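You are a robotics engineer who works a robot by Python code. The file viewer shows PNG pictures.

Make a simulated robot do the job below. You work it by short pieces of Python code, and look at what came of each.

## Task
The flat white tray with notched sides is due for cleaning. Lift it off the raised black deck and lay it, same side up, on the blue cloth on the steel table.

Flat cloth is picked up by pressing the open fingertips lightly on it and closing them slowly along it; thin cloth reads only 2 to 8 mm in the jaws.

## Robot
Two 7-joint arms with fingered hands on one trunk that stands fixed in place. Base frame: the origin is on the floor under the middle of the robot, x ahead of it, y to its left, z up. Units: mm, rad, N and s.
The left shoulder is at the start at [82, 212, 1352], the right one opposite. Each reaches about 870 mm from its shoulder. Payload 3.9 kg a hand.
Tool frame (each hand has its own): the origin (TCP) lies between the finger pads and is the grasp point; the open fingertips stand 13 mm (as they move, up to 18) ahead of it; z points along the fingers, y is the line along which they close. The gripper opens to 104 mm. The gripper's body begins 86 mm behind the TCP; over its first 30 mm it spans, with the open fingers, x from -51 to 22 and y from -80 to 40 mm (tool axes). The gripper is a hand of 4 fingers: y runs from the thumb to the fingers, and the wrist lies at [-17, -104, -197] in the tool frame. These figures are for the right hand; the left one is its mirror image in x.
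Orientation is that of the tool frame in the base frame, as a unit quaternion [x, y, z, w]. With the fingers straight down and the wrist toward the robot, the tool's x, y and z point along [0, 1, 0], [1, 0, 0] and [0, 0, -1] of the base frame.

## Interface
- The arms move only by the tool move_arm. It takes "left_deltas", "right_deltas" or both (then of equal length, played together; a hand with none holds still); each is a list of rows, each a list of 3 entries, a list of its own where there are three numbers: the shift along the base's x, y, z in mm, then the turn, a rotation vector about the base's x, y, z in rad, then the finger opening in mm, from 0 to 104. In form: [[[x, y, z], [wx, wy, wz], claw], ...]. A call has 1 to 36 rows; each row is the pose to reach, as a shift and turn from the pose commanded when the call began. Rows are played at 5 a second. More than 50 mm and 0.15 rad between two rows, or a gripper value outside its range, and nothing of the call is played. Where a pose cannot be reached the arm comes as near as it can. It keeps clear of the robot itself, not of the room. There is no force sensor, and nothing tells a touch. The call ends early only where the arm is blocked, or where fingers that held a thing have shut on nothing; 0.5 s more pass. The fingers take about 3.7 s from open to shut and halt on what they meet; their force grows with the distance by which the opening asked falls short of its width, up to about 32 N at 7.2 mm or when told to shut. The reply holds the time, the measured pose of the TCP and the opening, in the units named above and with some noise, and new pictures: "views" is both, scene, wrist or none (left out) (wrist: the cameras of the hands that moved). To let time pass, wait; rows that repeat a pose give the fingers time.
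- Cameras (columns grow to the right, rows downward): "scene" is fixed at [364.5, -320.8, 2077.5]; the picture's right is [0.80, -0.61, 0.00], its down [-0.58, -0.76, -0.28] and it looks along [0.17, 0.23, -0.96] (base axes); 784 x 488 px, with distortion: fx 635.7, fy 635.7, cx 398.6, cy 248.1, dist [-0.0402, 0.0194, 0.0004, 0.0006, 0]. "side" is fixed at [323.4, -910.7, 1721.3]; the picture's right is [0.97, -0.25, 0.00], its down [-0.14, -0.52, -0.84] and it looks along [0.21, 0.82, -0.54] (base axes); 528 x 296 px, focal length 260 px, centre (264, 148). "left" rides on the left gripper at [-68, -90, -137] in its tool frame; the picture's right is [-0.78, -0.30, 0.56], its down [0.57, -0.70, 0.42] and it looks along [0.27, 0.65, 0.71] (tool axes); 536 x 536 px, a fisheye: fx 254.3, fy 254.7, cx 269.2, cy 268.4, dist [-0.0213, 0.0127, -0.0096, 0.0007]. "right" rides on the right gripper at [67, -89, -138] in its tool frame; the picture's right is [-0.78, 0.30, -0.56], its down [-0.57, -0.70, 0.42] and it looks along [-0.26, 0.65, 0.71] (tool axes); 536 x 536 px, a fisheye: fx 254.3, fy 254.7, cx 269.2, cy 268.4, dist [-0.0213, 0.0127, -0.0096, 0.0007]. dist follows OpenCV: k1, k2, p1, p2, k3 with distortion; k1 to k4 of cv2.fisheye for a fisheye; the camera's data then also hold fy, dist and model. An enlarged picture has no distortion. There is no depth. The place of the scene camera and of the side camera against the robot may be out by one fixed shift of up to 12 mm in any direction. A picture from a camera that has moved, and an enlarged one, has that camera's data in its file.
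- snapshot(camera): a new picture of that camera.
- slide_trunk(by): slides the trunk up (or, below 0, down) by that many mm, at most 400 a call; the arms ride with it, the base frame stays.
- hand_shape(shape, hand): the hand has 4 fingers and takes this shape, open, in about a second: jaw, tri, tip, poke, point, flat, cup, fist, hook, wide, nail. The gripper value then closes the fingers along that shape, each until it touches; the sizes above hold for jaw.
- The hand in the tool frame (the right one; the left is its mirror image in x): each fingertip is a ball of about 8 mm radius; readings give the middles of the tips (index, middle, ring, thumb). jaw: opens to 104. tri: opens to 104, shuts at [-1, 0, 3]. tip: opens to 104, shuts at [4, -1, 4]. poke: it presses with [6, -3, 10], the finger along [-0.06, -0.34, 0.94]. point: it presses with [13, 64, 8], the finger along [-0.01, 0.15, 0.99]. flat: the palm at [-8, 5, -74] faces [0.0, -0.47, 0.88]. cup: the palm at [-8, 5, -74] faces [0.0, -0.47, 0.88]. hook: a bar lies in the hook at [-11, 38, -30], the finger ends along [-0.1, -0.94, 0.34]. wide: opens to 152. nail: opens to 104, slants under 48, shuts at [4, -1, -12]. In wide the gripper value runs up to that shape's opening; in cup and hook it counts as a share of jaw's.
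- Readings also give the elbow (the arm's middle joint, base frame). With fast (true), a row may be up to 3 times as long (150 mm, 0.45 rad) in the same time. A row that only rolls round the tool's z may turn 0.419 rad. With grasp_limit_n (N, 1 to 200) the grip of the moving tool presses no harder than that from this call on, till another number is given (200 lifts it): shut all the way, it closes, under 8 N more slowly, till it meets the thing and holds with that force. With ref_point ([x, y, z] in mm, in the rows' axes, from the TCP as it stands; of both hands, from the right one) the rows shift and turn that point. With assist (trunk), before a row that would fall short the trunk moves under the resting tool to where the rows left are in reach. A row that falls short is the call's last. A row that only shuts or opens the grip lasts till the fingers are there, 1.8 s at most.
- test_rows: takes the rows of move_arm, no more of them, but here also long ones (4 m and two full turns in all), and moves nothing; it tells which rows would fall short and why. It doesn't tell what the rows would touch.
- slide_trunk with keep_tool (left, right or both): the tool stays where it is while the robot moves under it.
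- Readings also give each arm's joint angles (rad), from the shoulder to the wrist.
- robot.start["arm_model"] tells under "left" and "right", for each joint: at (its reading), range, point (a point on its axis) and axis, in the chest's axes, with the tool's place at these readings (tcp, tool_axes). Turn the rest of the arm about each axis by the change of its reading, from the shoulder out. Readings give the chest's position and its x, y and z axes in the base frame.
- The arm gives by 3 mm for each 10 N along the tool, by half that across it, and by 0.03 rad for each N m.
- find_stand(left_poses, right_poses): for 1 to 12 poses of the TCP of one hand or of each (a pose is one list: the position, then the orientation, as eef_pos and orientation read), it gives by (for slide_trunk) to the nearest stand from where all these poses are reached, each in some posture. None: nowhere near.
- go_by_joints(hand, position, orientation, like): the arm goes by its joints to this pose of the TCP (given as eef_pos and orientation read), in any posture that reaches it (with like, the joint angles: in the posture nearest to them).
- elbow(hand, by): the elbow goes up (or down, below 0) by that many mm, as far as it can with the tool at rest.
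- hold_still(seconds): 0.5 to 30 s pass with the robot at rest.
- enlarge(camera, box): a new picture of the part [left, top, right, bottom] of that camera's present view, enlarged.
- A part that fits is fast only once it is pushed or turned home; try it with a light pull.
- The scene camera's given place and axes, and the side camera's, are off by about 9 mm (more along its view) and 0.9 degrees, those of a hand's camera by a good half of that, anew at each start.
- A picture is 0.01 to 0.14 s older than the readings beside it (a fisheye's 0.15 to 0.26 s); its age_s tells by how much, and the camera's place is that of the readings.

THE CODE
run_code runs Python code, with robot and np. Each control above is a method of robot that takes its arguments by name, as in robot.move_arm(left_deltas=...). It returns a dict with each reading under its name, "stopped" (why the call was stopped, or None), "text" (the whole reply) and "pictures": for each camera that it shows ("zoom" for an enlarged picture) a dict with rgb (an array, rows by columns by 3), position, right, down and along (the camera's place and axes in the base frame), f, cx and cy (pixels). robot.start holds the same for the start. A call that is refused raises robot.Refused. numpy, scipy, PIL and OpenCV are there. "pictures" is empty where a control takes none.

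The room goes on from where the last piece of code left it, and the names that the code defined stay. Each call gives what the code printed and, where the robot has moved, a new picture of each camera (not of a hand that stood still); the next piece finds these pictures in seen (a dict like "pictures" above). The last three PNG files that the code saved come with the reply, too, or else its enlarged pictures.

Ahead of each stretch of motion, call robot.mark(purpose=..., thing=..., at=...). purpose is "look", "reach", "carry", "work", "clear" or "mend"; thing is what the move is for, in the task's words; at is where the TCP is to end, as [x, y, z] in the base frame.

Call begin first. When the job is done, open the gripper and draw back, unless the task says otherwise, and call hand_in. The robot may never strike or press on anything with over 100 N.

Request:
begin()

```text
The code runs in /workdir/runs/start0.
time: 0.0
left_eef_pos: [504.1, -38.5, 1543.0]
left_orientation: [0.707, 0.707, -0.001, 0.0]
left_finger_gap: 103.5
left_shape: jaw
left_fingertips: [[-12.0, 58.3, 2.5], [11.4, 60.4, 4.3], [35.1, 60.1, 0.2], [0.5, -60.2, 0.4]]
left_joint angles: [2.494, 0.806, -1.48, 1.436, 1.904, -1.611, 1.169]
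left_elbow: [241.3, 258.4, 1589.8]
right_eef_pos: [367.9, -348.7, 1506.6]
right_orientation: [0.707, 0.707, 0.0, 0.0]
right_finger_gap: 103.7
right_shape: jaw
right_fingertips: [[11.9, 58.1, 2.4], [-10.6, 60.0, 4.8], [-34.6, 58.6, -0.7], [-0.4, -59.9, 1.4]]
right_joint angles: [1.127, 2.231, -0.197, 1.979, 2.21, -1.618, 0.52]
right_elbow: [15.7, -460.7, 1471.4]
trunk travel left (down, up): [-769.0, 171.0]
chest position: [0.1, -0.9, 1315.6]
chest axes: [[1.0, -0.0002, -0.0001], [0.0002, 1.0, 0.0001], [0.0001, -0.0001, 1.0]]
at 0 s; pictures: scene, right, left, side
```

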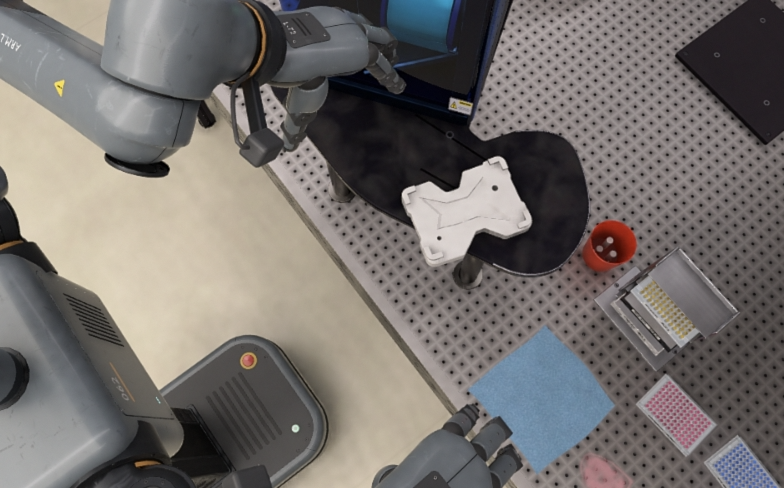

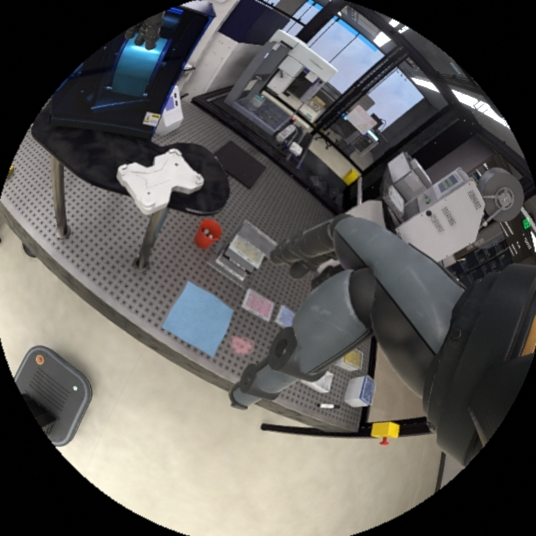

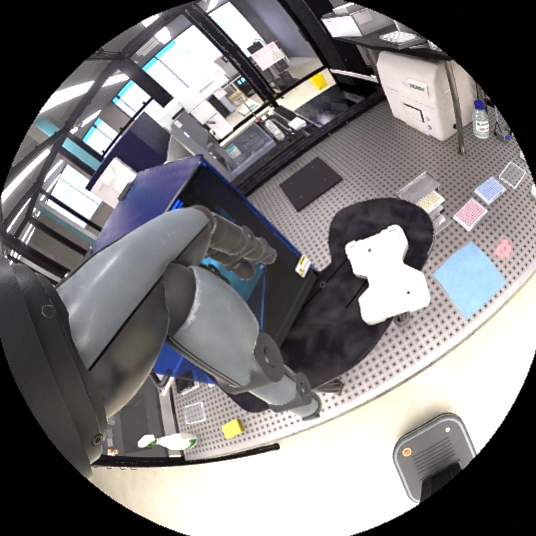

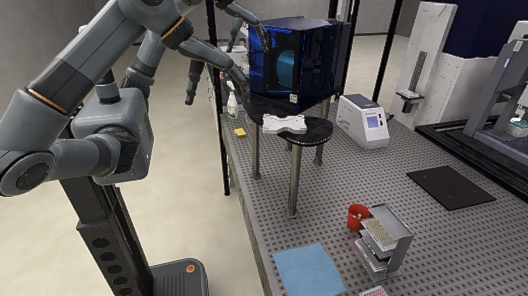

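```python
import cv2, os
from PIL import Image
print(robot.start.keys())
for k,v in robot.start['pictures'].items():
    print(k,{a:b for a,b in v.items() if a!='rgb'})
Z={}
for cam,box in [('scene',[380,140,560,290]),('side',[240,90,340,160]),('right',[100,130,230,240]),('left',[325,210,455,340])]:
    r=robot.enlarge(camera=cam,box=box)
    Z[cam]=r['pictures']['zoom']
    print(cam,Z[cam]['rgb'].shape,{a:b for a,b in Z[cam].items() if a!='rgb'})
    Image.fromarray(Z[cam]['rgb']).save(f'z_{cam}.png')
print(robot.start['arm_model'])
print(os.listdir('.'))
```

```text
dict_keys(['stopped', 'text', 'time', 'left_eef_pos', 'left_orientation', 'left_finger_gap', 'left_shape', 'left_fingertips', 'left_joint angles', 'left_elbow', 'right_eef_pos', 'right_orientation', 'right_finger_gap', 'right_shape', 'right_fingertips', 'right_joint angles', 'right_elbow', 'trunk travel left (down, up)', 'chest position', 'chest axes', 'pictures', 'arm_model'])
scene {'position': array([ 364.5, -320.8, 2077.5]), 'right': array([ 0.795 , -0.6066,  0.    ]), 'down': array([-0.5817, -0.7623, -0.2837]), 'along': array([ 0.1721,  0.2255, -0.9589]), 'f': 635.7, 'cx': 398.6, 'cy': 248.1, 'fy': 635.7, 'dist': array([-0.0402,  0.0194,  0.0004,  0.0006,  0.    ]), 'model': 'radial', 'age_s': 0.033}
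right {'position': array([ 277.9, -281.7, 1643.2]), 'right': array([ 0.2967, -0.7758,  0.5569]), 'down': array([-0.702 , -0.5725, -0.4236]), 'along': array([ 0.6475, -0.2652, -0.7145]), 'f': 254.3, 'cx': 269.2, 'cy': 268.4, 'fy': 254.7, 'dist': array([-0.0213,  0.0127, -0.0096,  0.0007]), 'model': 'fisheye', 'age_s': 0.202}
left {'position': array([ 415.4, -103.8, 1678.6]), 'right': array([-0.2969, -0.7762, -0.5563]), 'down': array([-0.7013,  0.5726, -0.4247]), 'along': array([ 0.6481,  0.264 , -0.7143]), 'f': 254.3, 'cx': 269.2, 'cy': 268.4, 'fy': 254.7, 'dist': array([-0.0213,  0.0127, -0.0096,  0.0007]), 'model': 'fisheye', 'age_s': 0.226}
side {'position': array([ 323.4, -910.7, 1721.3]), 'right': array([ 0.9672, -0.2542,  0.    ]), 'down': array([-0.1363, -0.5188, -0.844 ]), 'along': array([ 0.2145,  0.8162, -0.5364]), 'f': 260.0, 'cx': 264.0, 'cy': 148.0, 'age_s': 0.038}
scene (488, 784, 3) {'position': array([ 364.5, -320.8, 2077.5]), 'right': array([ 0.795 , -0.6066,  0.    ]), 'down': array([-0.5817, -0.7623, -0.2837]), 'along': array([ 0.1721,  0.2255, -0.9589]), 'f': 2063.6, 'cx': 159.4, 'cy': 352.1, 'age_s': 0.033}
side (296, 528, 3) {'position': array([ 323.4, -910.7, 1721.3]), 'right': array([ 0.9672, -0.2542,  0.    ]), 'down': array([-0.1363, -0.5188, -0.844 ]), 'along': array([ 0.2145,  0.8162, -0.5364]), 'f': 1099.5, 'cx': 154.1, 'cy': 245.3, 'age_s': 0.038}
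right (536, 536, 3) {'position': array([ 277.9, -281.7, 1643.2]), 'right': array([ 0.2967, -0.7758,  0.5569]), 'down': array([-0.702 , -0.5725, -0.4236]), 'along': array([ 0.6475, -0.2652, -0.7145]), 'f': 703.4, 'cx': 645.7, 'cy': 571.3, 'age_s': 0.202}
left (536, 536, 3) {'position': array([ 415.4, -103.8, 1678.6]), 'right': array([-0.2969, -0.7762, -0.5563]), 'down': array([-0.7013,  0.5726, -0.4247]), 'along': array([ 0.6481,  0.264 , -0.7143]), 'f': 743.5, 'cx': -166.2, 'cy': 241.5, 'age_s': 0.226}
{'left': {'at': [2.49408, 0.80564, -1.48021, 1.4371, 1.90346, -1.61181, 1.16972], 'range': [[-1.15192, 2.96706], [-0.40143, 2.56563], [-2.56563, 2.56563], [0.03491, 2.51327], [-2.86234, 2.86234], [-2.00713, 2.00713], [-3.00197, 3.00197]], 'point': [[69.8, 153.7, 0.1], [82.2, 212.3, 35.3], [128.0, 234.6, 105.6], [241.3, 257.9, 274.3], [287.3, 169.0, 326.9], [399.1, -20.0, 423.3], [432.2, -20.0, 379.4]], 'axis': [[0.0, -0.9554, -0.2954], [-0.7977, -0.1782, 0.5762], [-0.5276, -0.2566, -0.8098], [0.8208, 0.0915, -0.5638], [-0.2872, 0.9194, -0.2688], [-0.7347, -0.3915, -0.554], [-0.6023, 0.0007, 0.7983]], 'slides': [False, False, False, False, False, False, False], 'tcp': [503.7, -37.0, 226.9], 'tool_axes': [[-0.0005, 1.0, -0.0013], [1.0, 0.0005, 0.0006], [0.0006, -0.0013, -1.0]]}, 'right': {'at': [1.12713, 2.2314, -0.19635, 1.97955, 2.20994, -1.61722, 0.52011], 'range': [[-1.15192, 2.96706], [-0.40143, 2.56563], [-2.56563, 2.56563], [0.03491, 2.51327], [-2.86234, 2.86234], [-2.00713, 2.00713], [-3.00197, 3.00197]], 'point': [[69.8, -153.4, 0.1], [88.4, -219.4, 11.3], [60.7, -293.1, 47.9], [13.7, -459.8, 156.7], [84.3, -426.8, 238.6], [262.7, -365.3, 386.6], [295.8, -365.3, 342.6]], 'axis': [[0.0, -0.9553, 0.2956], [-0.4291, -0.267, -0.8629], [-0.3187, -0.8491, 0.4212], [-0.7452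, 0.4991, 0.4423], [0.6642, 0.4962, 0.5591], [0.3967, -0.8679, 0.2991], [0.6021, 0.0001, -0.7984]], 'slides': [False, False, False, False, False, False, False], 'tcp': [367.2, -348.4, 190.1], 'tool_axes': [[0.0001, 1.0, 0.0002], [1.0, -0.0001, 0.0004], [0.0004, 0.0002, -1.0]]}}
['now.json', '.link', 'z_left.png', 'z_scene.png', '.new', '.mark', 'z_side.png', '.shown', 'printed.txt', 'pics', 'z_right.png']
at 0 s; pictures: z_side.png, z_right.png, z_left.png
```

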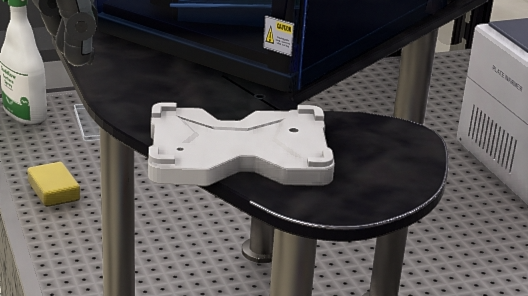

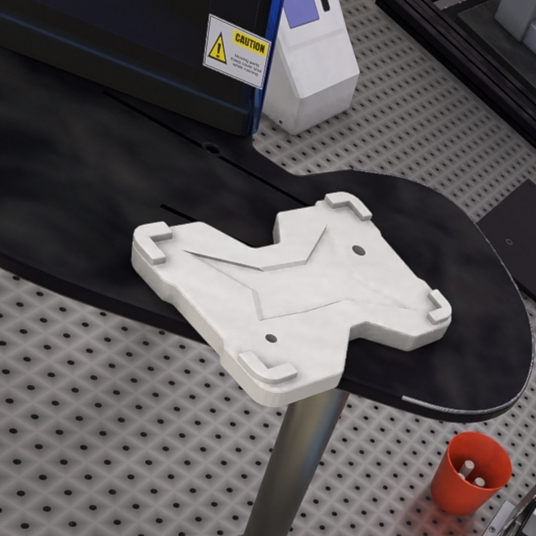

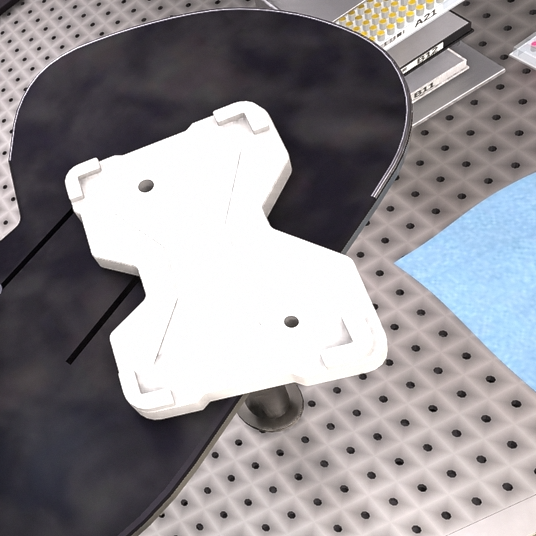

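View /workdir/runs/start0/z_scene.png

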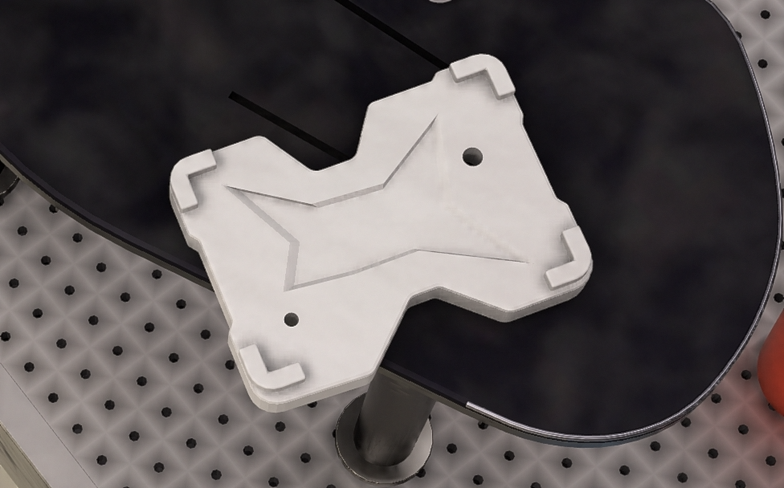

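```python
from scipy.spatial.transform import Rotation as Rot
np.set_printoptions(precision=2,suppress=True)
def ray(c,uv):
    u,v=uv
    K=np.array([[c['f'],0,c['cx']],[0,c.get('fy',c['f']),c['cy']],[0,0,1.]])
    p=np.array([[[u,v]]],float)
    if c.get('model')=='fisheye': x,y=cv2.fisheye.undistortPoints(p,K,np.array(c['dist'],float))[0,0]
    elif c.get('model')=='radial': x,y=cv2.undistortPoints(p,K,np.array(c['dist'],float))[0,0]
    else: x,y=(u-c['cx'])/c['f'],(v-c['cy'])/c['f']
    d=x*np.array(c['right'])+y*np.array(c['down'])+np.array(c['along'])
    return np.array(c['position'],float),d/np.linalg.norm(d)
def tri(obs):
    A=np.zeros((3,3));b=np.zeros(3);rs=[ray(c,uv) for c,uv in obs]
    for o,d in rs:
        M=np.eye(3)-np.outer(d,d);A+=M;b+=M@o
    p=np.linalg.solve(A,b)
    return p,np.array([np.linalg.norm(np.cross(p-o,d)) for o,d in rs])
def onz(c,uv,z):
    o,d=ray(c,uv);return o+d*(z-o[2])/d[2]
def proj(c,P):
    P=np.atleast_2d(P)-np.array(c['position']);q=np.stack([P@c['right'],P@c['down'],P@c['along']],1)
    K=np.array([[c['f'],0,c['cx']],[0,c.get('fy',c['f']),c['cy']],[0,0,1.]])
    if c.get('model')=='fisheye': return cv2.fisheye.projectPoints(q[None].copy(),np.zeros(3),np.zeros(3),K,np.array(c['dist'],float))[0][0]
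    d=np.array(c['dist'],float) if c.get('model')=='radial' else np.zeros(5)
    return cv2.projectPoints(q,np.zeros(3),np.zeros(3),K,d)[0][:,0]
h1={'scene':(472.5,156.5),'right':(359,250.5),'left':(146,185.5),'side':(294,129.5)}
h2={'scene':(291.5,319.5),'right':(271.5,338.5),'left':(291.5,321.5),'side':(180,149)}
for h in (h1,h2):
    print(tri([(Z[k],v) for k,v in h.items()]))
    print(' hands',tri([(Z[k],h[k]) for k in ('left','right')]))
S=robot.start['pictures']
C={}
for cam,box in [('scene',[450,310,650,488]),('side',[255,226,375,296]),('right',[145,265,255,375]),('left',[420,230,520,330])]:
    r=robot.enlarge(camera=cam,box=box)
    C[cam]=r['pictures']['zoom']
Image.fromarray(C['scene']['rgb']).save('c_scene.png')
Image.fromarray(C['side']['rgb']).save('c_side.png')
Image.fromarray(np.hstack([C['right']['rgb'],C['left']['rgb']])).save('c_hands.png')
```

```text
(array([ 646.34, -147.7 , 1314.74]), array([5.53, 3.1 , 2.66, 2.7 ]))
 hands (array([ 642.87, -145.97, 1319.17]), array([1.43, 1.43]))
(array([ 546.54, -157.02, 1314.66]), array([6.08, 3.4 , 3.66, 3.65]))
 hands (array([ 544.47, -155.04, 1319.02]), array([2.34, 2.34]))
at 0 s; pictures: c_scene.png, c_side.png, c_hands.png
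```

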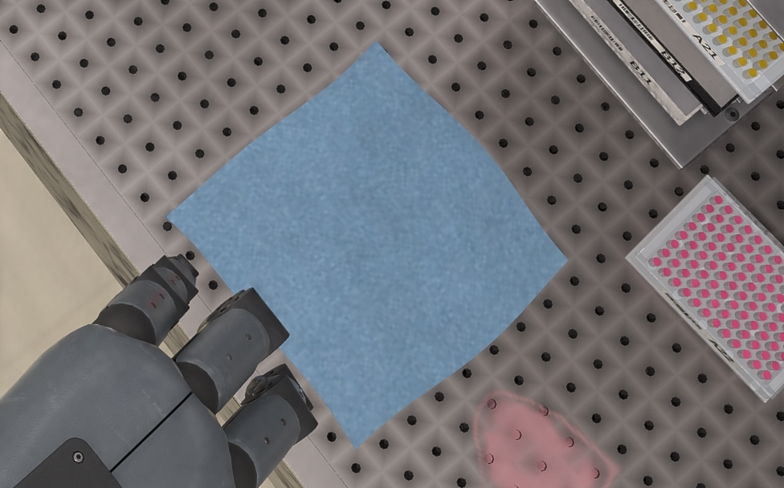

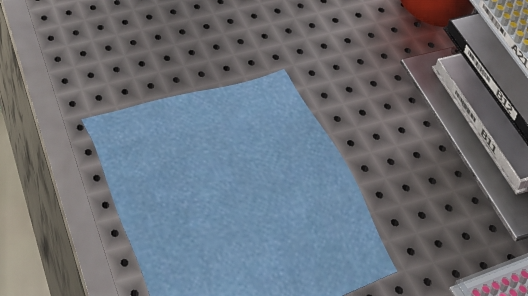

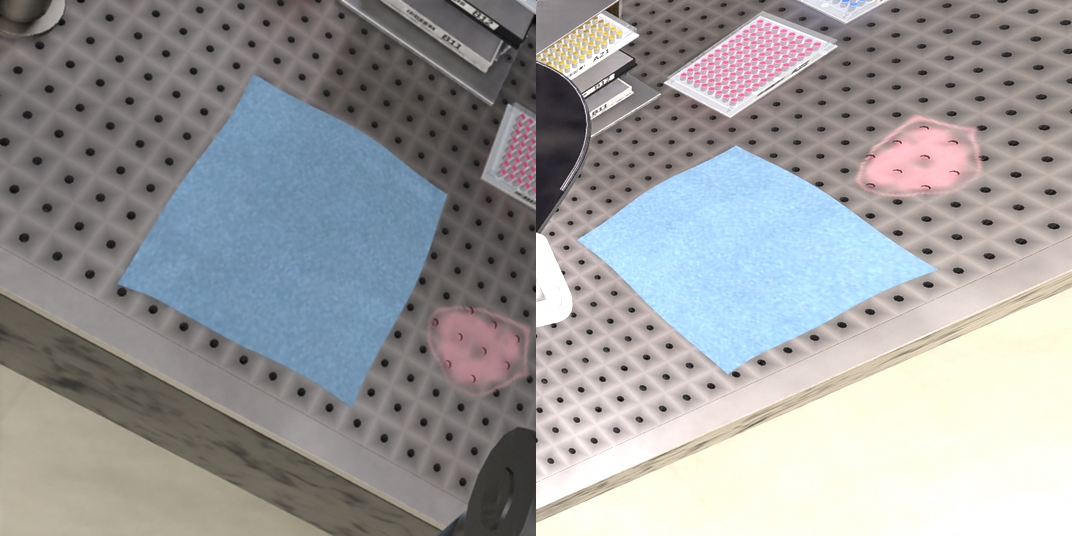

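```python
cl=[{'scene':(377,41),'side':(285,69),'right':(253,73),'left':(578-536,240)},
{'scene':(567,260),'side':(397,272),'right':(447,195),'left':(737-536,146)},
{'scene':(357,448),'right':(351,406),'left':(936-536,269)},
{'scene':(167,217),'side':(82,118),'right':(119,284),'left':(728-536,375)}]
for h in cl:
    print(tri([(C[k],v) for k,v in h.items()]),' hands',tri([(C[k],h[k]) for k in ('left','right')]))
out=[(170,180),(180,160),(213,150),(258,136),(312,170),(322,170),(355,158),(368,104),(430,82),(452,62),(485,54),(515,90),(580,228),(590,262),(550,290),(505,310),(442,287),(410,297),(378,370),(270,400),(235,345)]
for uv in out: print(uv,onz(Z['scene'],uv,1315))
def ortho(c,z,x0,x1,y0,y1,s=4):
    # image: up=+x, left=+y
    xs=np.arange(x1,x0,-1/s);ys=np.arange(y1,y0,-1/s)
    X,Y=np.meshgrid(xs,ys,indexing='ij')
    uv=proj(c,np.stack([X.ravel(),Y.ravel(),np.full(X.size,z)],1).astype(float)).reshape(*X.shape,2).astype(np.float32)
    im=cv2.remap(c['rgb'],uv[...,0],uv[...,1],cv2.INTER_CUBIC)
    for x in range(int(np.ceil(x0/20)*20),int(x1),20):
        r=int((x1-x)*s);cv2.line(im,(0,r),(10,r),(255,255,0),1);cv2.putText(im,str(x),(12,r+4),0,0.4,(255,255,0),1)
        for y in range(int(np.ceil(y0/20)*20),int(y1),20):
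            cv2.circle(im,(int((y1-y)*s),r),1,(255,0,0),-1)
    for y in range(int(np.ceil(y0/20)*20),int(y1),20):
        r=int((y1-y)*s);cv2.line(im,(r,0),(r,10),(255,255,0),1);cv2.putText(im,str(y),(r-15,22),0,0.4,(255,255,0),1)
    return im
ims=[ortho(Z[k],1316,490,700,-240,-50,3) for k in ('scene','right','left','side')]
Image.fromarray(np.vstack([np.hstack(ims[:2]),np.hstack(ims[2:])])).save('o.png')
```

```text
(array([ 710.08, -322.37,  859.1 ]), array([8.63, 4.3 , 9.85, 5.81]))  hands (array([ 689.41, -311.34,  904.71]), array([1.89, 1.89]))
(array([ 714.67, -518.  ,  855.86]), array([7.3 , 3.76, 9.72, 7.41]))  hands (array([ 690.21, -494.16,  908.  ]), array([2.11, 2.11]))
(array([ 520.09, -520.4 ,  858.81]), array([8.48, 8.45, 9.09]))  hands (array([ 507.56, -497.11,  906.96]), array([3.07, 3.07]))
(array([ 512.83, -326.38,  860.68]), array([9.5 , 4.87, 7.93, 7.1 ]))  hands (array([ 505.38, -317.  ,  895.21]), array([4.01, 4.01]))
(170, 180) [ 547.69  -87.66 1315.  ]
(180, 160) [ 555.99  -83.33 1315.  ]
(213, 150) [ 569.   -87.9 1315. ]
(258, 136) [ 586.89  -94.03 1315.  ]
(312, 170) [ 594.93 -118.38 1315.  ]
(322, 170) [ 598.08 -120.78 1315.  ]
(355, 158) [ 611.66 -124.74 1315.  ]
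(368, 104) [ 630.32 -109.87 1315.  ]
(430, 82) [ 656.08 -117.53 1315.  ]
(452, 62) [ 668.66 -116.15 1315.  ]
(485, 54) [ 681.46 -121.51 1315.  ]
(515, 90) [ 680.93 -140.85 1315.  ]
(580, 228) [ 663.33 -201.22 1315.  ]
(590, 262) [ 657.24 -214.3  1315.  ]
(550, 290) [ 637.36 -213.59 1315.  ]
(505, 310) [ 618.19 -209.23 1315.  ]
(442, 287) [ 604.76 -187.17 1315.  ]
(410, 297) [ 592.27 -182.79 1315.  ]
(378, 370) [ 563.79 -198.16 1315.  ]
(270, 400) [ 523.4  -182.36 1315.  ]
(235, 345) [ 526.27 -156.91 1315.  ]
at 0 s; pictures: o.png
```

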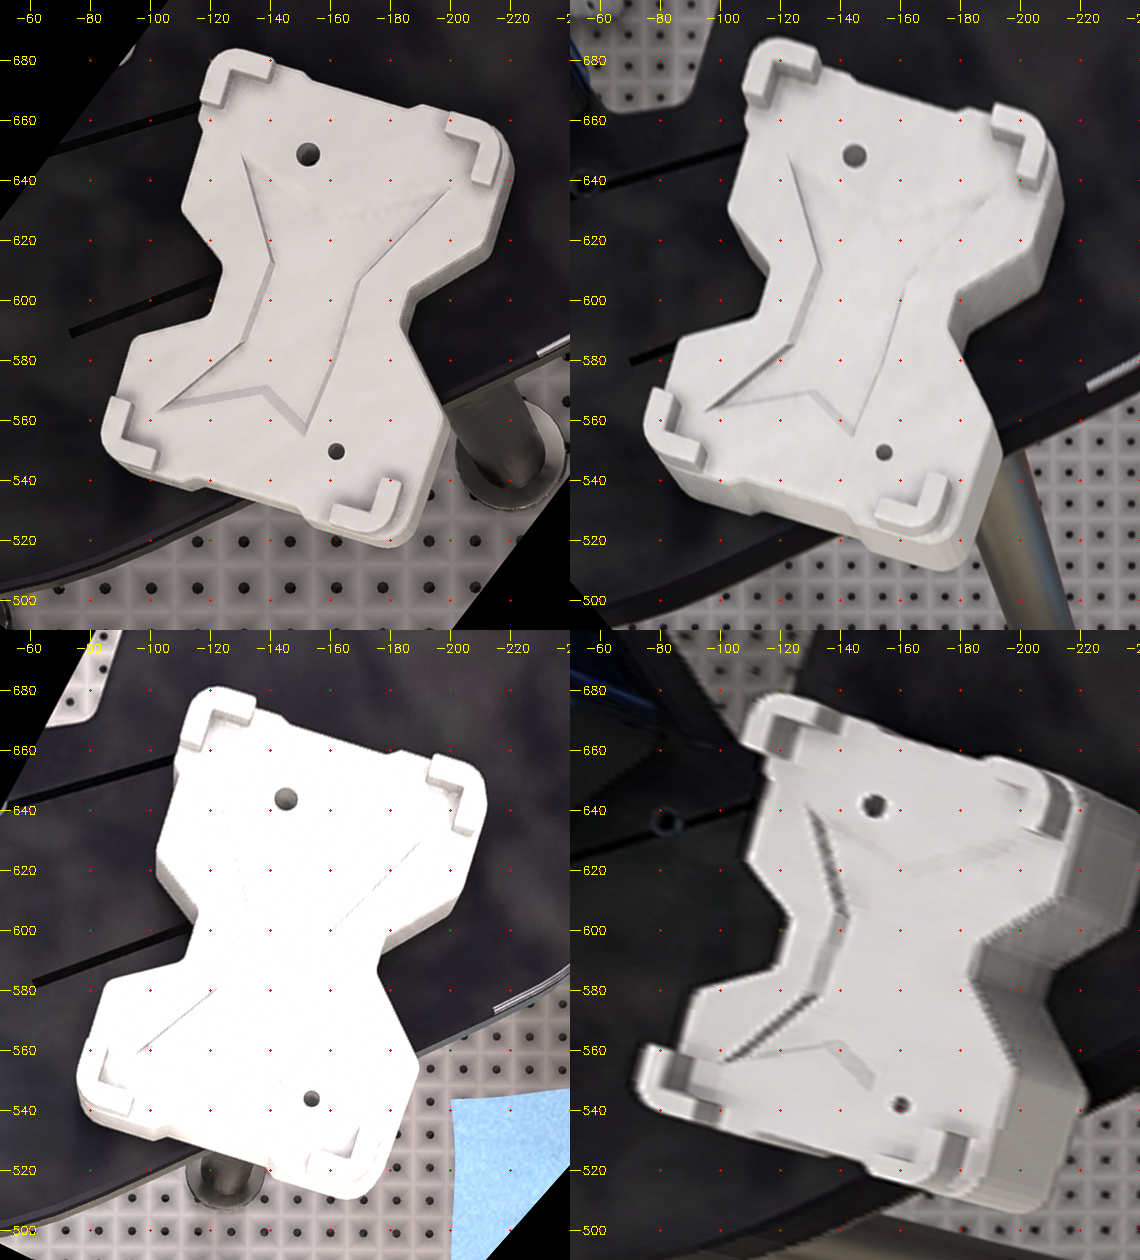

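```python
from scipy.optimize import least_squares
from scipy import ndimage as ndi
def holes(c,z=860,x0=440,x1=900,y0=-680,y1=-150,s=2):
    xs=np.arange(x1,x0,-1/s);ys=np.arange(y1,y0,-1/s)
    X,Y=np.meshgrid(xs,ys,indexing='ij')
    uv=proj(c,np.stack([X.ravel(),Y.ravel(),np.full(X.size,z)],1).astype(float)).reshape(*X.shape,2).astype(np.float32)
    im=cv2.remap(c['rgb'],uv[...,0],uv[...,1],cv2.INTER_CUBIC)
    g=im.astype(np.float32).mean(2);bg=cv2.medianBlur(g.astype(np.uint8),41).astype(np.float32)+1
    m=(g/bg<0.62)&(bg>55)
    lab,n=ndi.label(m);pts=[]
    for i,sl in enumerate(ndi.find_objects(lab)):
        mm=lab[sl]==i+1;a=mm.sum();h,w=mm.shape
        if 45<a<190 and 0.7<h/w<1.45 and a>0.62*h*w:
            r,cc=ndi.center_of_mass(mm);r+=sl[0].start;cc+=sl[1].start
            pts.append([x1-r/s,y1-cc/s,z]);cv2.circle(im,(int(cc),int(r)),10,(0,255,0),1)
    pts=np.array(pts,float)
    return pts,proj(c,pts),im
H={k:holes(C[k]) for k in C}
ims=[cv2.resize(H[k][2],None,fx=0.65,fy=0.65,interpolation=cv2.INTER_AREA) for k in ('scene','right','left','side')]
Image.fromarray(np.vstack([np.hstack(ims[:2]),np.hstack(ims[2:])])).save('o.png')
from scipy.spatial import cKDTree
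for k in H:
    p=H[k][0][:,:2];d,i=cKDTree(p).query(p,2);print(k,len(p),np.median(d[:,1]))
```

```text
scene 117 24.658740804591215
side 97 24.745022932504824
right 136 24.60540866702486
left 152 24.717775480383004
at 0 s; pictures: o.png
```

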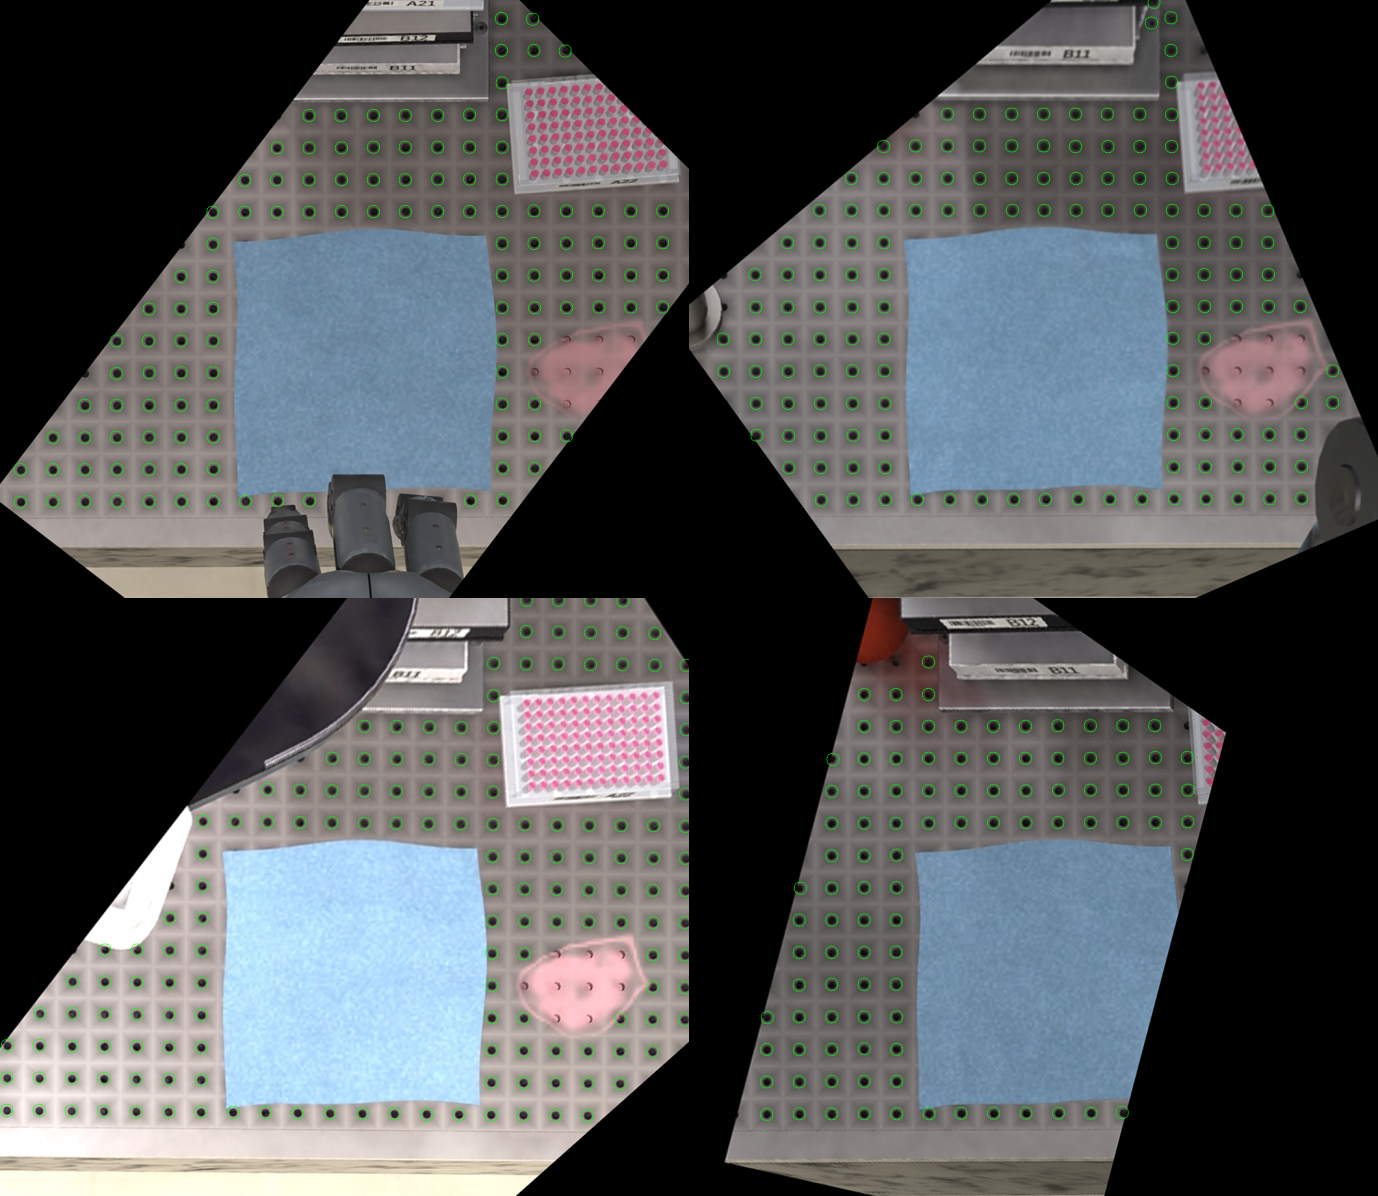

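```python
def corr(c,p):
    R=np.stack([c['right'],c['down'],c['along']],1).astype(float)
    u,_,vt=np.linalg.svd(R);R=u@vt
    d=dict(c);d['position']=np.array(c['position'])+R@p[:3]
    R=R@Rot.from_rotvec(p[3:6]/1000).as_matrix()
    d['right'],d['down'],d['along']=R.T
    return d
names=['scene','side','right','left']
grid=[]
for k in names:
    p,uv,_=H[k]
    c4=onz(C[k],cl[3][k],860)[:2]
    o=p[np.argmin(np.linalg.norm(p[:,:2]-(c4+[-4,-5]),axis=1)),:2]
    ij=(p[:,:2]-o)/24.8;ok=np.abs(ij-ij.round()).max(1)<0.22
    grid.append((k,C[k],ij.round()[ok],uv[ok]));print(k,o,ok.sum())
feats=[[(k,Z[k],v) for k,v in h.items()] for h in (h1,h2)]+[[(k,C[k],v) for k,v in h.items()] for h in cl]
fs=[0.7,0.7,2,2,2,2]
def BA(pitch=None):
    def un(x): return {k:x[6*i:6*i+6] for i,k in enumerate(names)},x[24:29],x[29:].reshape(-1,3)
    def res(x):
        P,g,F=un(x);r=[]
        for k in names:
            s=(9,9) if k in('scene','side') else (3,5)
            r+=list(P[k][:3]/s[0])+list(P[k][3:]/s[1])
        if pitch: r.append((g[4]-pitch)/0.001)
        a=g[3]/1000;R2=np.array([[np.cos(a),-np.sin(a)],[np.sin(a),np.cos(a)]])
        for k,c,ij,uv in grid:
            W=np.c_[ij*g[4]@R2.T+g[:2],np.full(len(ij),g[2])]
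            r+=list((proj(corr(c,P[k]),W)-uv).ravel()/0.7)
        for f,X,s in zip(feats,F,fs):
            for k,c,uv in f: r+=list((proj(corr(c,P[k]),X)[0]-uv)/s)
        return np.array(r)
    x0=np.r_[np.zeros(24),510,-335,855,0,25,np.concatenate([tri([(c,uv) for k,c,uv in f])[0] for f in feats])]
    s=least_squares(res,x0)
    sd=np.sqrt(np.diag(np.linalg.inv(s.jac.T@s.jac)))
    P,g,F=un(s.x);print(P,g,F,'rms',np.sqrt(np.mean(s.fun**2)),'sd',sd[24:35],sep='\n');print(s.fun[-44:]);return P,g,F
BA();P,g,F=BA(25)
```

```text
scene [ 514.48 -338.86] 117
side [ 503.43 -334.52] 97
right [ 515.79 -325.78] 134
left [ 504.37 -329.16] 152
{'scene': array([-3.03, -0.7 , -5.57,  3.27, -1.12,  1.98]), 'side': array([ 0.88, -0.1 ,  6.41,  0.53,  6.84, -3.93]), 'right': array([-0.96,  0.91, -4.62, -5.18,  9.91, -2.74]), 'left': array([  1.93,  -2.91,   3.9 ,  -0.95,  -2.54, -10.4 ])}
[ 512.9  -333.71  861.01    0.76   24.8 ]
[[ 649.93 -147.3  1313.31]
 [ 549.78 -156.72 1313.02]
 [ 713.13 -324.39  862.08]
 [ 716.86 -519.41  861.24]
 [ 521.78 -523.15  860.36]
 [ 515.81 -328.66  864.75]]
rms
0.21649864438147007
sd
[2.66 2.36 8.25 2.98 0.24 3.58 2.39 4.14 2.84 2.26 4.13]
[-0.05 -0.33 -0.04 -0.23 -0.48  0.5  -0.11  0.   -0.2   0.08  0.03 -0.25
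  0.12  0.01 -0.31 -0.2  -0.3   0.07  0.48  0.45 -0.53 -0.45  0.19  0.39
 -0.26 -0.03 -0.2  -0.06 -0.41 -0.29 -0.28 -0.03  0.27  0.21 -0.19 -0.2
 -0.41  0.02 -0.36  0.36 -0.2  -0.4   0.2  -0.96]
{'scene': array([-2.54, -1.12, -8.8 ,  3.31, -1.11,  1.96]), 'side': array([ 2.06,  2.41,  1.82,  0.4 ,  6.9 , -3.95]), 'right': array([-1.04,  1.63, -4.65, -5.21,  9.89, -2.76]), 'left': array([  1.01,  -2.69,   4.58,  -0.95,  -2.64, -10.37])}
[ 514.28 -334.49  854.23    0.77   25.  ]
[[ 652.4  -146.58 1310.29]
 [ 551.43 -156.08 1310.01]
 [ 716.15 -325.09  855.31]
 [ 719.91 -521.71  854.47]
 [ 523.23 -525.48  853.59]
 [ 517.21 -329.4   858.01]]
rms
0.21794371624512293
sd
[2.1  2.18 2.06 2.98 0.   2.1  2.24 2.1  2.07 2.13 2.1 ]
[-0.04 -0.31 -0.05 -0.21 -0.48  0.48 -0.11  0.01 -0.2   0.11  0.01 -0.26
  0.11 -0.02 -0.31 -0.2  -0.3   0.07  0.48  0.45 -0.53 -0.45  0.18  0.39
 -0.26 -0.03 -0.2  -0.06 -0.41 -0.29 -0.28 -0.03  0.27  0.21 -0.19 -0.2
 -0.41  0.02 -0.36  0.36 -0.2  -0.4   0.2  -0.96]
at 0 s; pictures: none, as the robot has not moved
```

```python
Zc={k:corr(Z[k],P[k]) for k in Z};Sc={k:corr(S[k],P[k]) for k in S}
Image.fromarray(ortho(Zc['scene'],1310.2,505,705,-235,-55,5)).save('o.png')
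a=corr(robot.enlarge(camera='side',box=[258,108,312,140])['pictures']['zoom'],P['side'])
b=corr(robot.enlarge(camera='right',box=[135,165,210,220])['pictures']['zoom'],P['right'])
m=corr(robot.enlarge(camera='side',box=[170,0,410,150])['pictures']['zoom'],P['side'])
up=lambda c,s=2:cv2.resize(c['rgb'],None,fx=s,fy=s,interpolation=cv2.INTER_CUBIC)
Image.fromarray(np.vstack([up(a),up(m)])).save('a.png');Image.fromarray(up(b)).save('b.png')
```

```text
at 0 s; pictures: o.png, a.png, b.png
```

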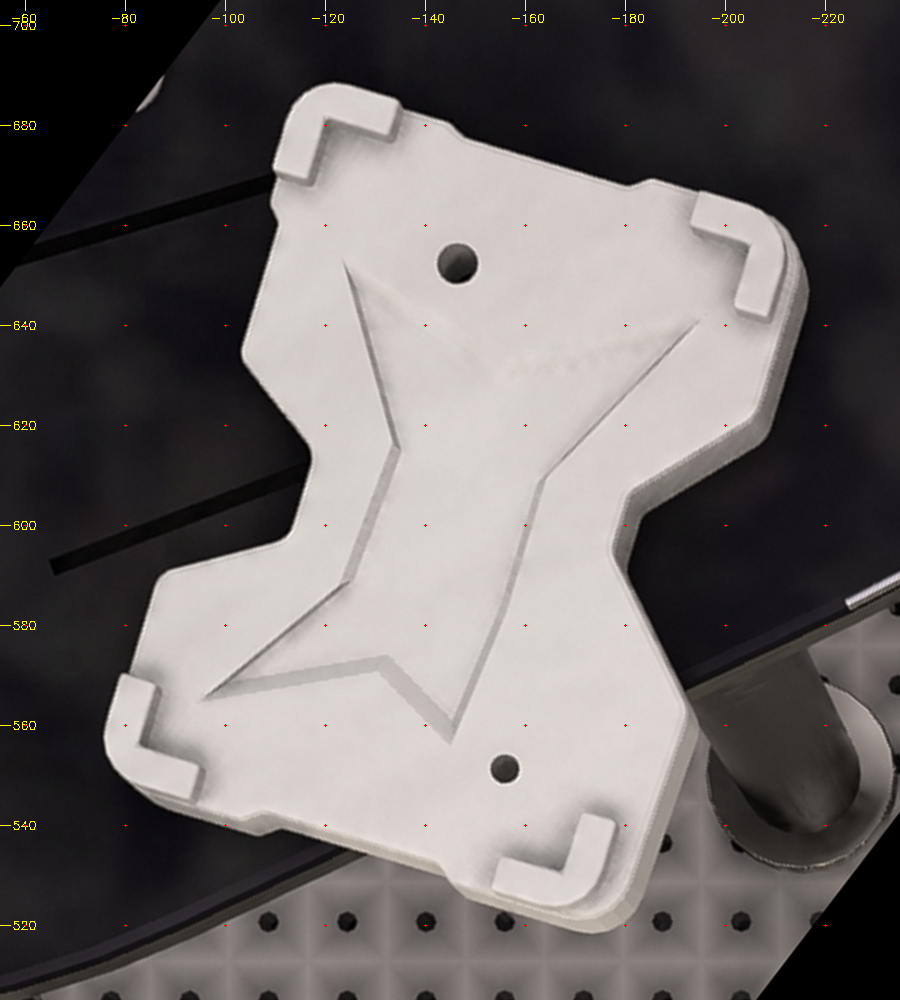

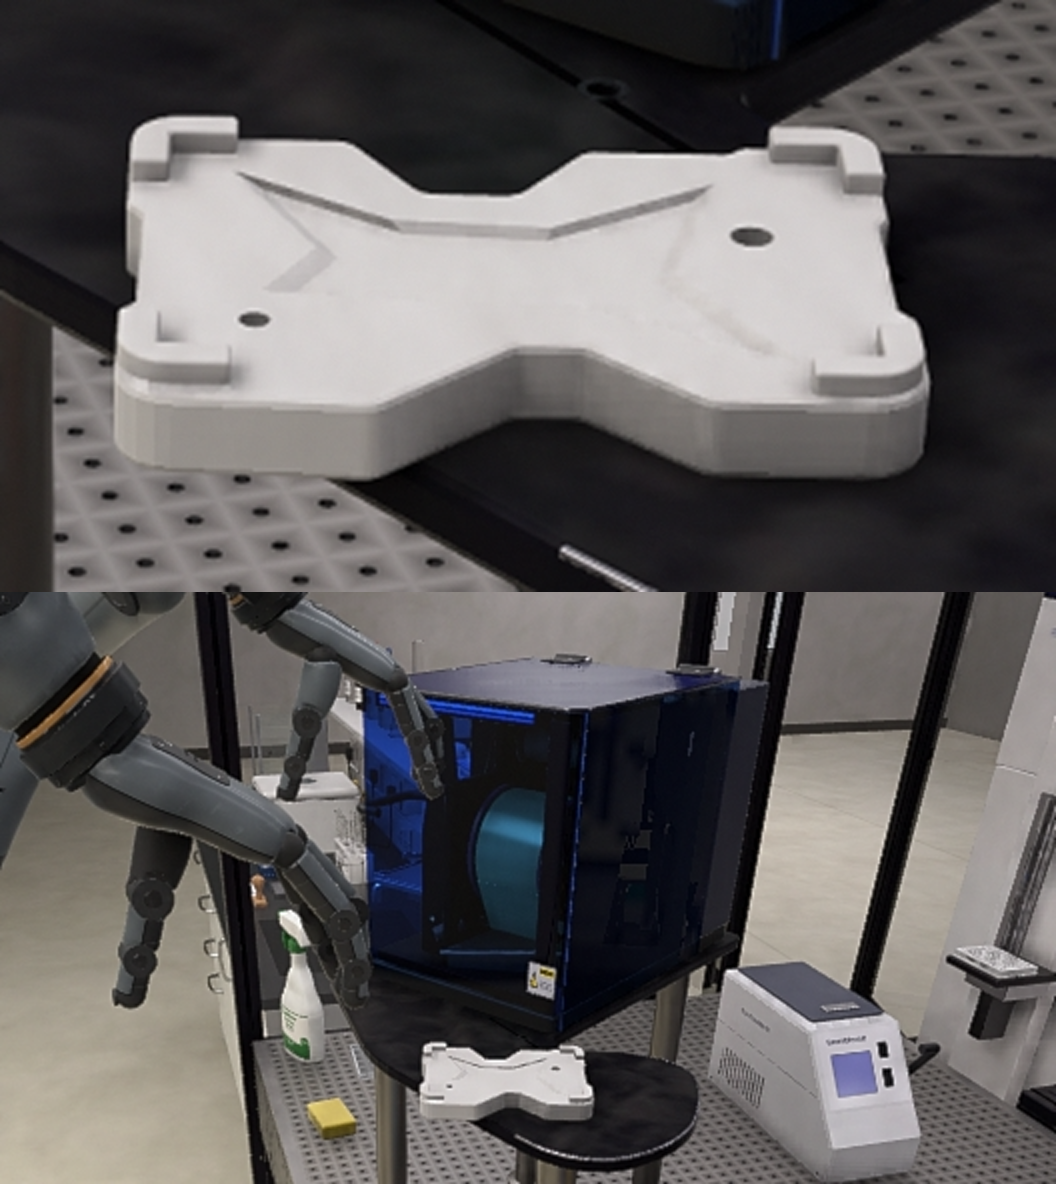

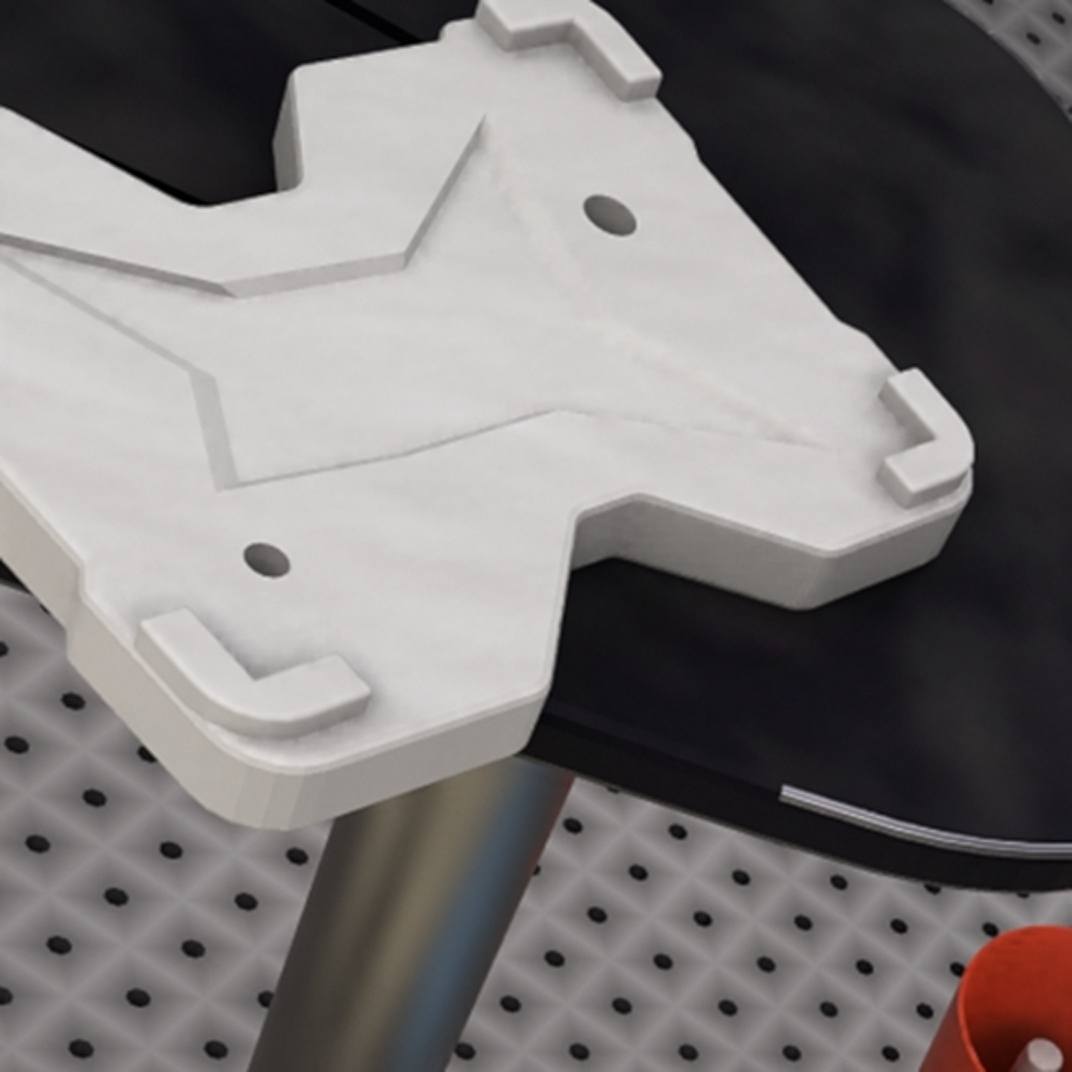

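```python
h=lambda u,v:((u-0.5)/2,(v-0.5)/2)
for A_,B_ in [((716,404),(828,551)),((712,474),(803,609)),((378,407),(545,686)),((374,479),(522,752)),((585,347),(640,492)),((580,417),(618,557))]:
    print(tri([(a,h(*A_)),(b,h(*B_))]))
print('caution label',tri([(Sc['scene'],(460,105)),(Zc['right'],(237,52)),(Zc['side'],(279,37))]))
print('machine foot',tri([(Zc['right'],(252,136)),(Zc['side'],(299,92))]))
o,d=ray(m,h(585,712-592))
for y in (-80,-60,-40,-20): print('top corner',o+d*(y-o[1])/d[1])
print('top corner',tri([(m,h(585,712-592)),(Sc['left'],(200,157))]), tri([(m,h(585,712-592)),(Sc['right'],(212,14))]))
for uv in [(480,262),(520,276),(555,268),(583,238),(590,200),(580,160),(555,134)]: print('deck',onz(Sc['scene'],uv,1295))
print('rack',tri([(Sc['scene'],(738,314)),(Sc['side'],(413,236))]),tri([(Sc['scene'],(683,347)),(Sc['side'],(385,250))]))
def Rt(deg):
    t=np.radians(deg);y=np.array([np.cos(t),np.sin(t),0]);z=np.array([0,0,-1.]);return Rot.from_matrix(np.stack([np.cross(y,z),y,z],1))
st=robot.start
p0=np.array(st['right_eef_pos']);R0=Rot.from_quat(st['right_orientation'])
def row(p,R,gp,p0,R0): return [list(map(float,np.array(p)-p0)),list(map(float,(R*R0.inv()).as_rotvec())),float(gp)]
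for yaw in (75,45,20,0):
    rows=[row(p,Rt(t),95,p0,R0) for p,t in [((602,-147,1380),77),((602,-147,1310),77),((602,-147,1360),77),((600,-425,1350),yaw),((610,-425,1100),yaw),((620,-425,870),yaw)]]
    print(yaw,robot.test_rows(right_deltas=rows)['text'])
    print(robot.find_stand(right_poses=[[602,-147,1310]+list(Rt(77).as_quat()),[620,-425,870]+list(Rt(yaw).as_quat())])['text'])
```

```text
(array([ 623.44, -204.97, 1308.39]), array([0.02, 0.02]))
(array([ 623.51, -205.54, 1294.35]), array([0.03, 0.03]))
(array([ 564.33, -191.52, 1308.6 ]), array([0.01, 0.01]))
(array([ 563.72, -192.29, 1294.25]), array([0.15, 0.15]))
(array([ 607.26, -180.31, 1309.37]), array([0.04, 0.04]))
(array([ 606.77, -181.19, 1295.35]), array([0.11, 0.11]))
caution label (array([ 676.98,  -38.87, 1348.58]), array([0.57, 0.85, 0.63]))
machine foot (array([ 696.82,  -45.66, 1293.45]), array([1.7, 1.7]))
top corner [ 680.07  -80.   1592.66]
top corner [ 688.61  -60.   1589.64]
top corner [ 697.14  -40.   1586.62]
top corner [ 705.68  -20.   1583.59]
top corner (array([ 694.65,  -46.44, 1588.45]), array([0.89, 0.89])) (array([ 697.33,  -39.59, 1588.47]), array([1.9, 1.9]))
deck [ 576.68 -210.27 1295.  ]
deck [ 605.6  -255.92 1295.  ]
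deck [ 648.42 -275.37 1295.  ]
deck [ 704.57 -267.26 1295.  ]
deck [ 747.9  -233.49 1295.  ]
deck [ 776.48 -182.16 1295.  ]
deck [ 775.36 -132.18 1295.  ]
rack (array([ 927.99, -507.25, 1045.94]), array([1.79, 1.79])) (array([ 841.6 , -499.77,  994.91]), array([1.82, 1.82]))
75 right hand would fall short: row 6 (row 6: the arm is stretched; short by 35.0 mm and 0.0 rad; the last pose is in reach with the trunk moved by -50.0 mm; with assist the robot looks for a place from which the rows are in reach)
right fingertips at the last pose, as now bent (base frame): [[623.0, -365.0, 867.0], [646.0, -370.0, 866.0], [669.0, -377.0, 870.0], [604.0, -483.0, 869.0]]
by: None
45 every row is in reach
right fingertips at the last pose, as now bent (base frame): [[653.0, -375.0, 867.0], [670.0, -390.0, 866.0], [686.0, -408.0, 870.0], [577.0, -467.0, 869.0]]
by: 0.0
20 every row is in reach
right fingertips at the last pose, as now bent (base frame): [[671.0, -393.0, 867.0], [680.0, -415.0, 866.0], [687.0, -438.0, 870.0], [563.0, -445.0, 869.0]]
by: 0.0
0 every row is in reach
right fingertips at the last pose, as now bent (base frame): [[679.0, -413.0, 867.0], [680.0, -436.0, 866.0], [679.0, -460.0, 870.0], [560.0, -425.0, 869.0]]
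by: 0.0
at 0 s; pictures: scene, side
```

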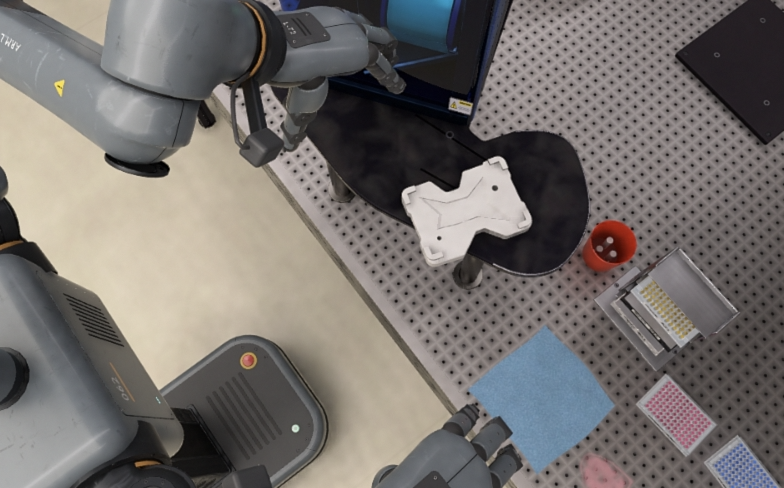

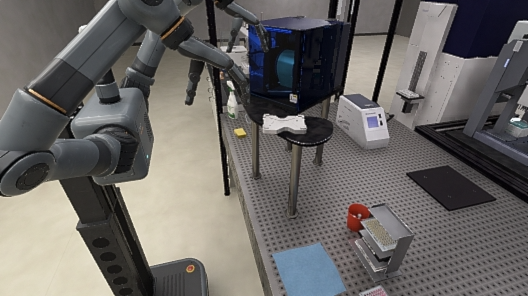

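```python
cmd={'p':p0.copy(),'R':R0}
def play(poses,test=False,**kw):
    rows=[row(p,R,gp,cmd['p'],cmd['R']) for p,R,gp in poses]
    if test: return robot.test_rows(right_deltas=rows)
    r=robot.move_arm(right_deltas=rows,**kw)
    cmd['p']=np.array(poses[-1][0],float);cmd['R']=poses[-1][1]
    return r
ease=lambda n:[(lambda t:t*t*(3-2*t))((i+1)/n) for i in range(n)]
def bez(cp,t):
    cp=np.array(cp,float)
    while len(cp)>1: cp=cp[:-1]*(1-t)+cp[1:]*t
    return cp[0]
pre=np.array([606,-143.5,1360.]);YAW=82.5
poses=[(bez([p0,[560,-190,1450],pre],s),Rt(YAW*s),104-4*s) for s in ease(15)]
t=play(poses,test=True)['text'];print(t)
if 'every row' in t:
    robot.mark(purpose='reach',thing='flat white tray',at=pre.tolist())
    r=robot.hand_shape(shape='tri',hand='right');print(r['right_fingertips'],r['right_eef_pos'])
    r1=play(poses,views='both');print(r1['text'])
```

```text
right hand would fall short: row 11, 12, 13, 14, 15 (row 11: joint 2 at its end (1 is at the shoulder); short by 14.0 mm and 0.07 rad; another posture of the arm reaches the last pose; with assist the robot looks for a place from which the rows are in reach)
right fingertips at the last pose, as now bent (base frame): [[601.0, -83.0, 1357.0], [624.0, -85.0, 1356.0], [648.0, -90.0, 1360.0], [598.0, -203.0, 1359.0]]
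at 0 s; pictures: scene, side
```

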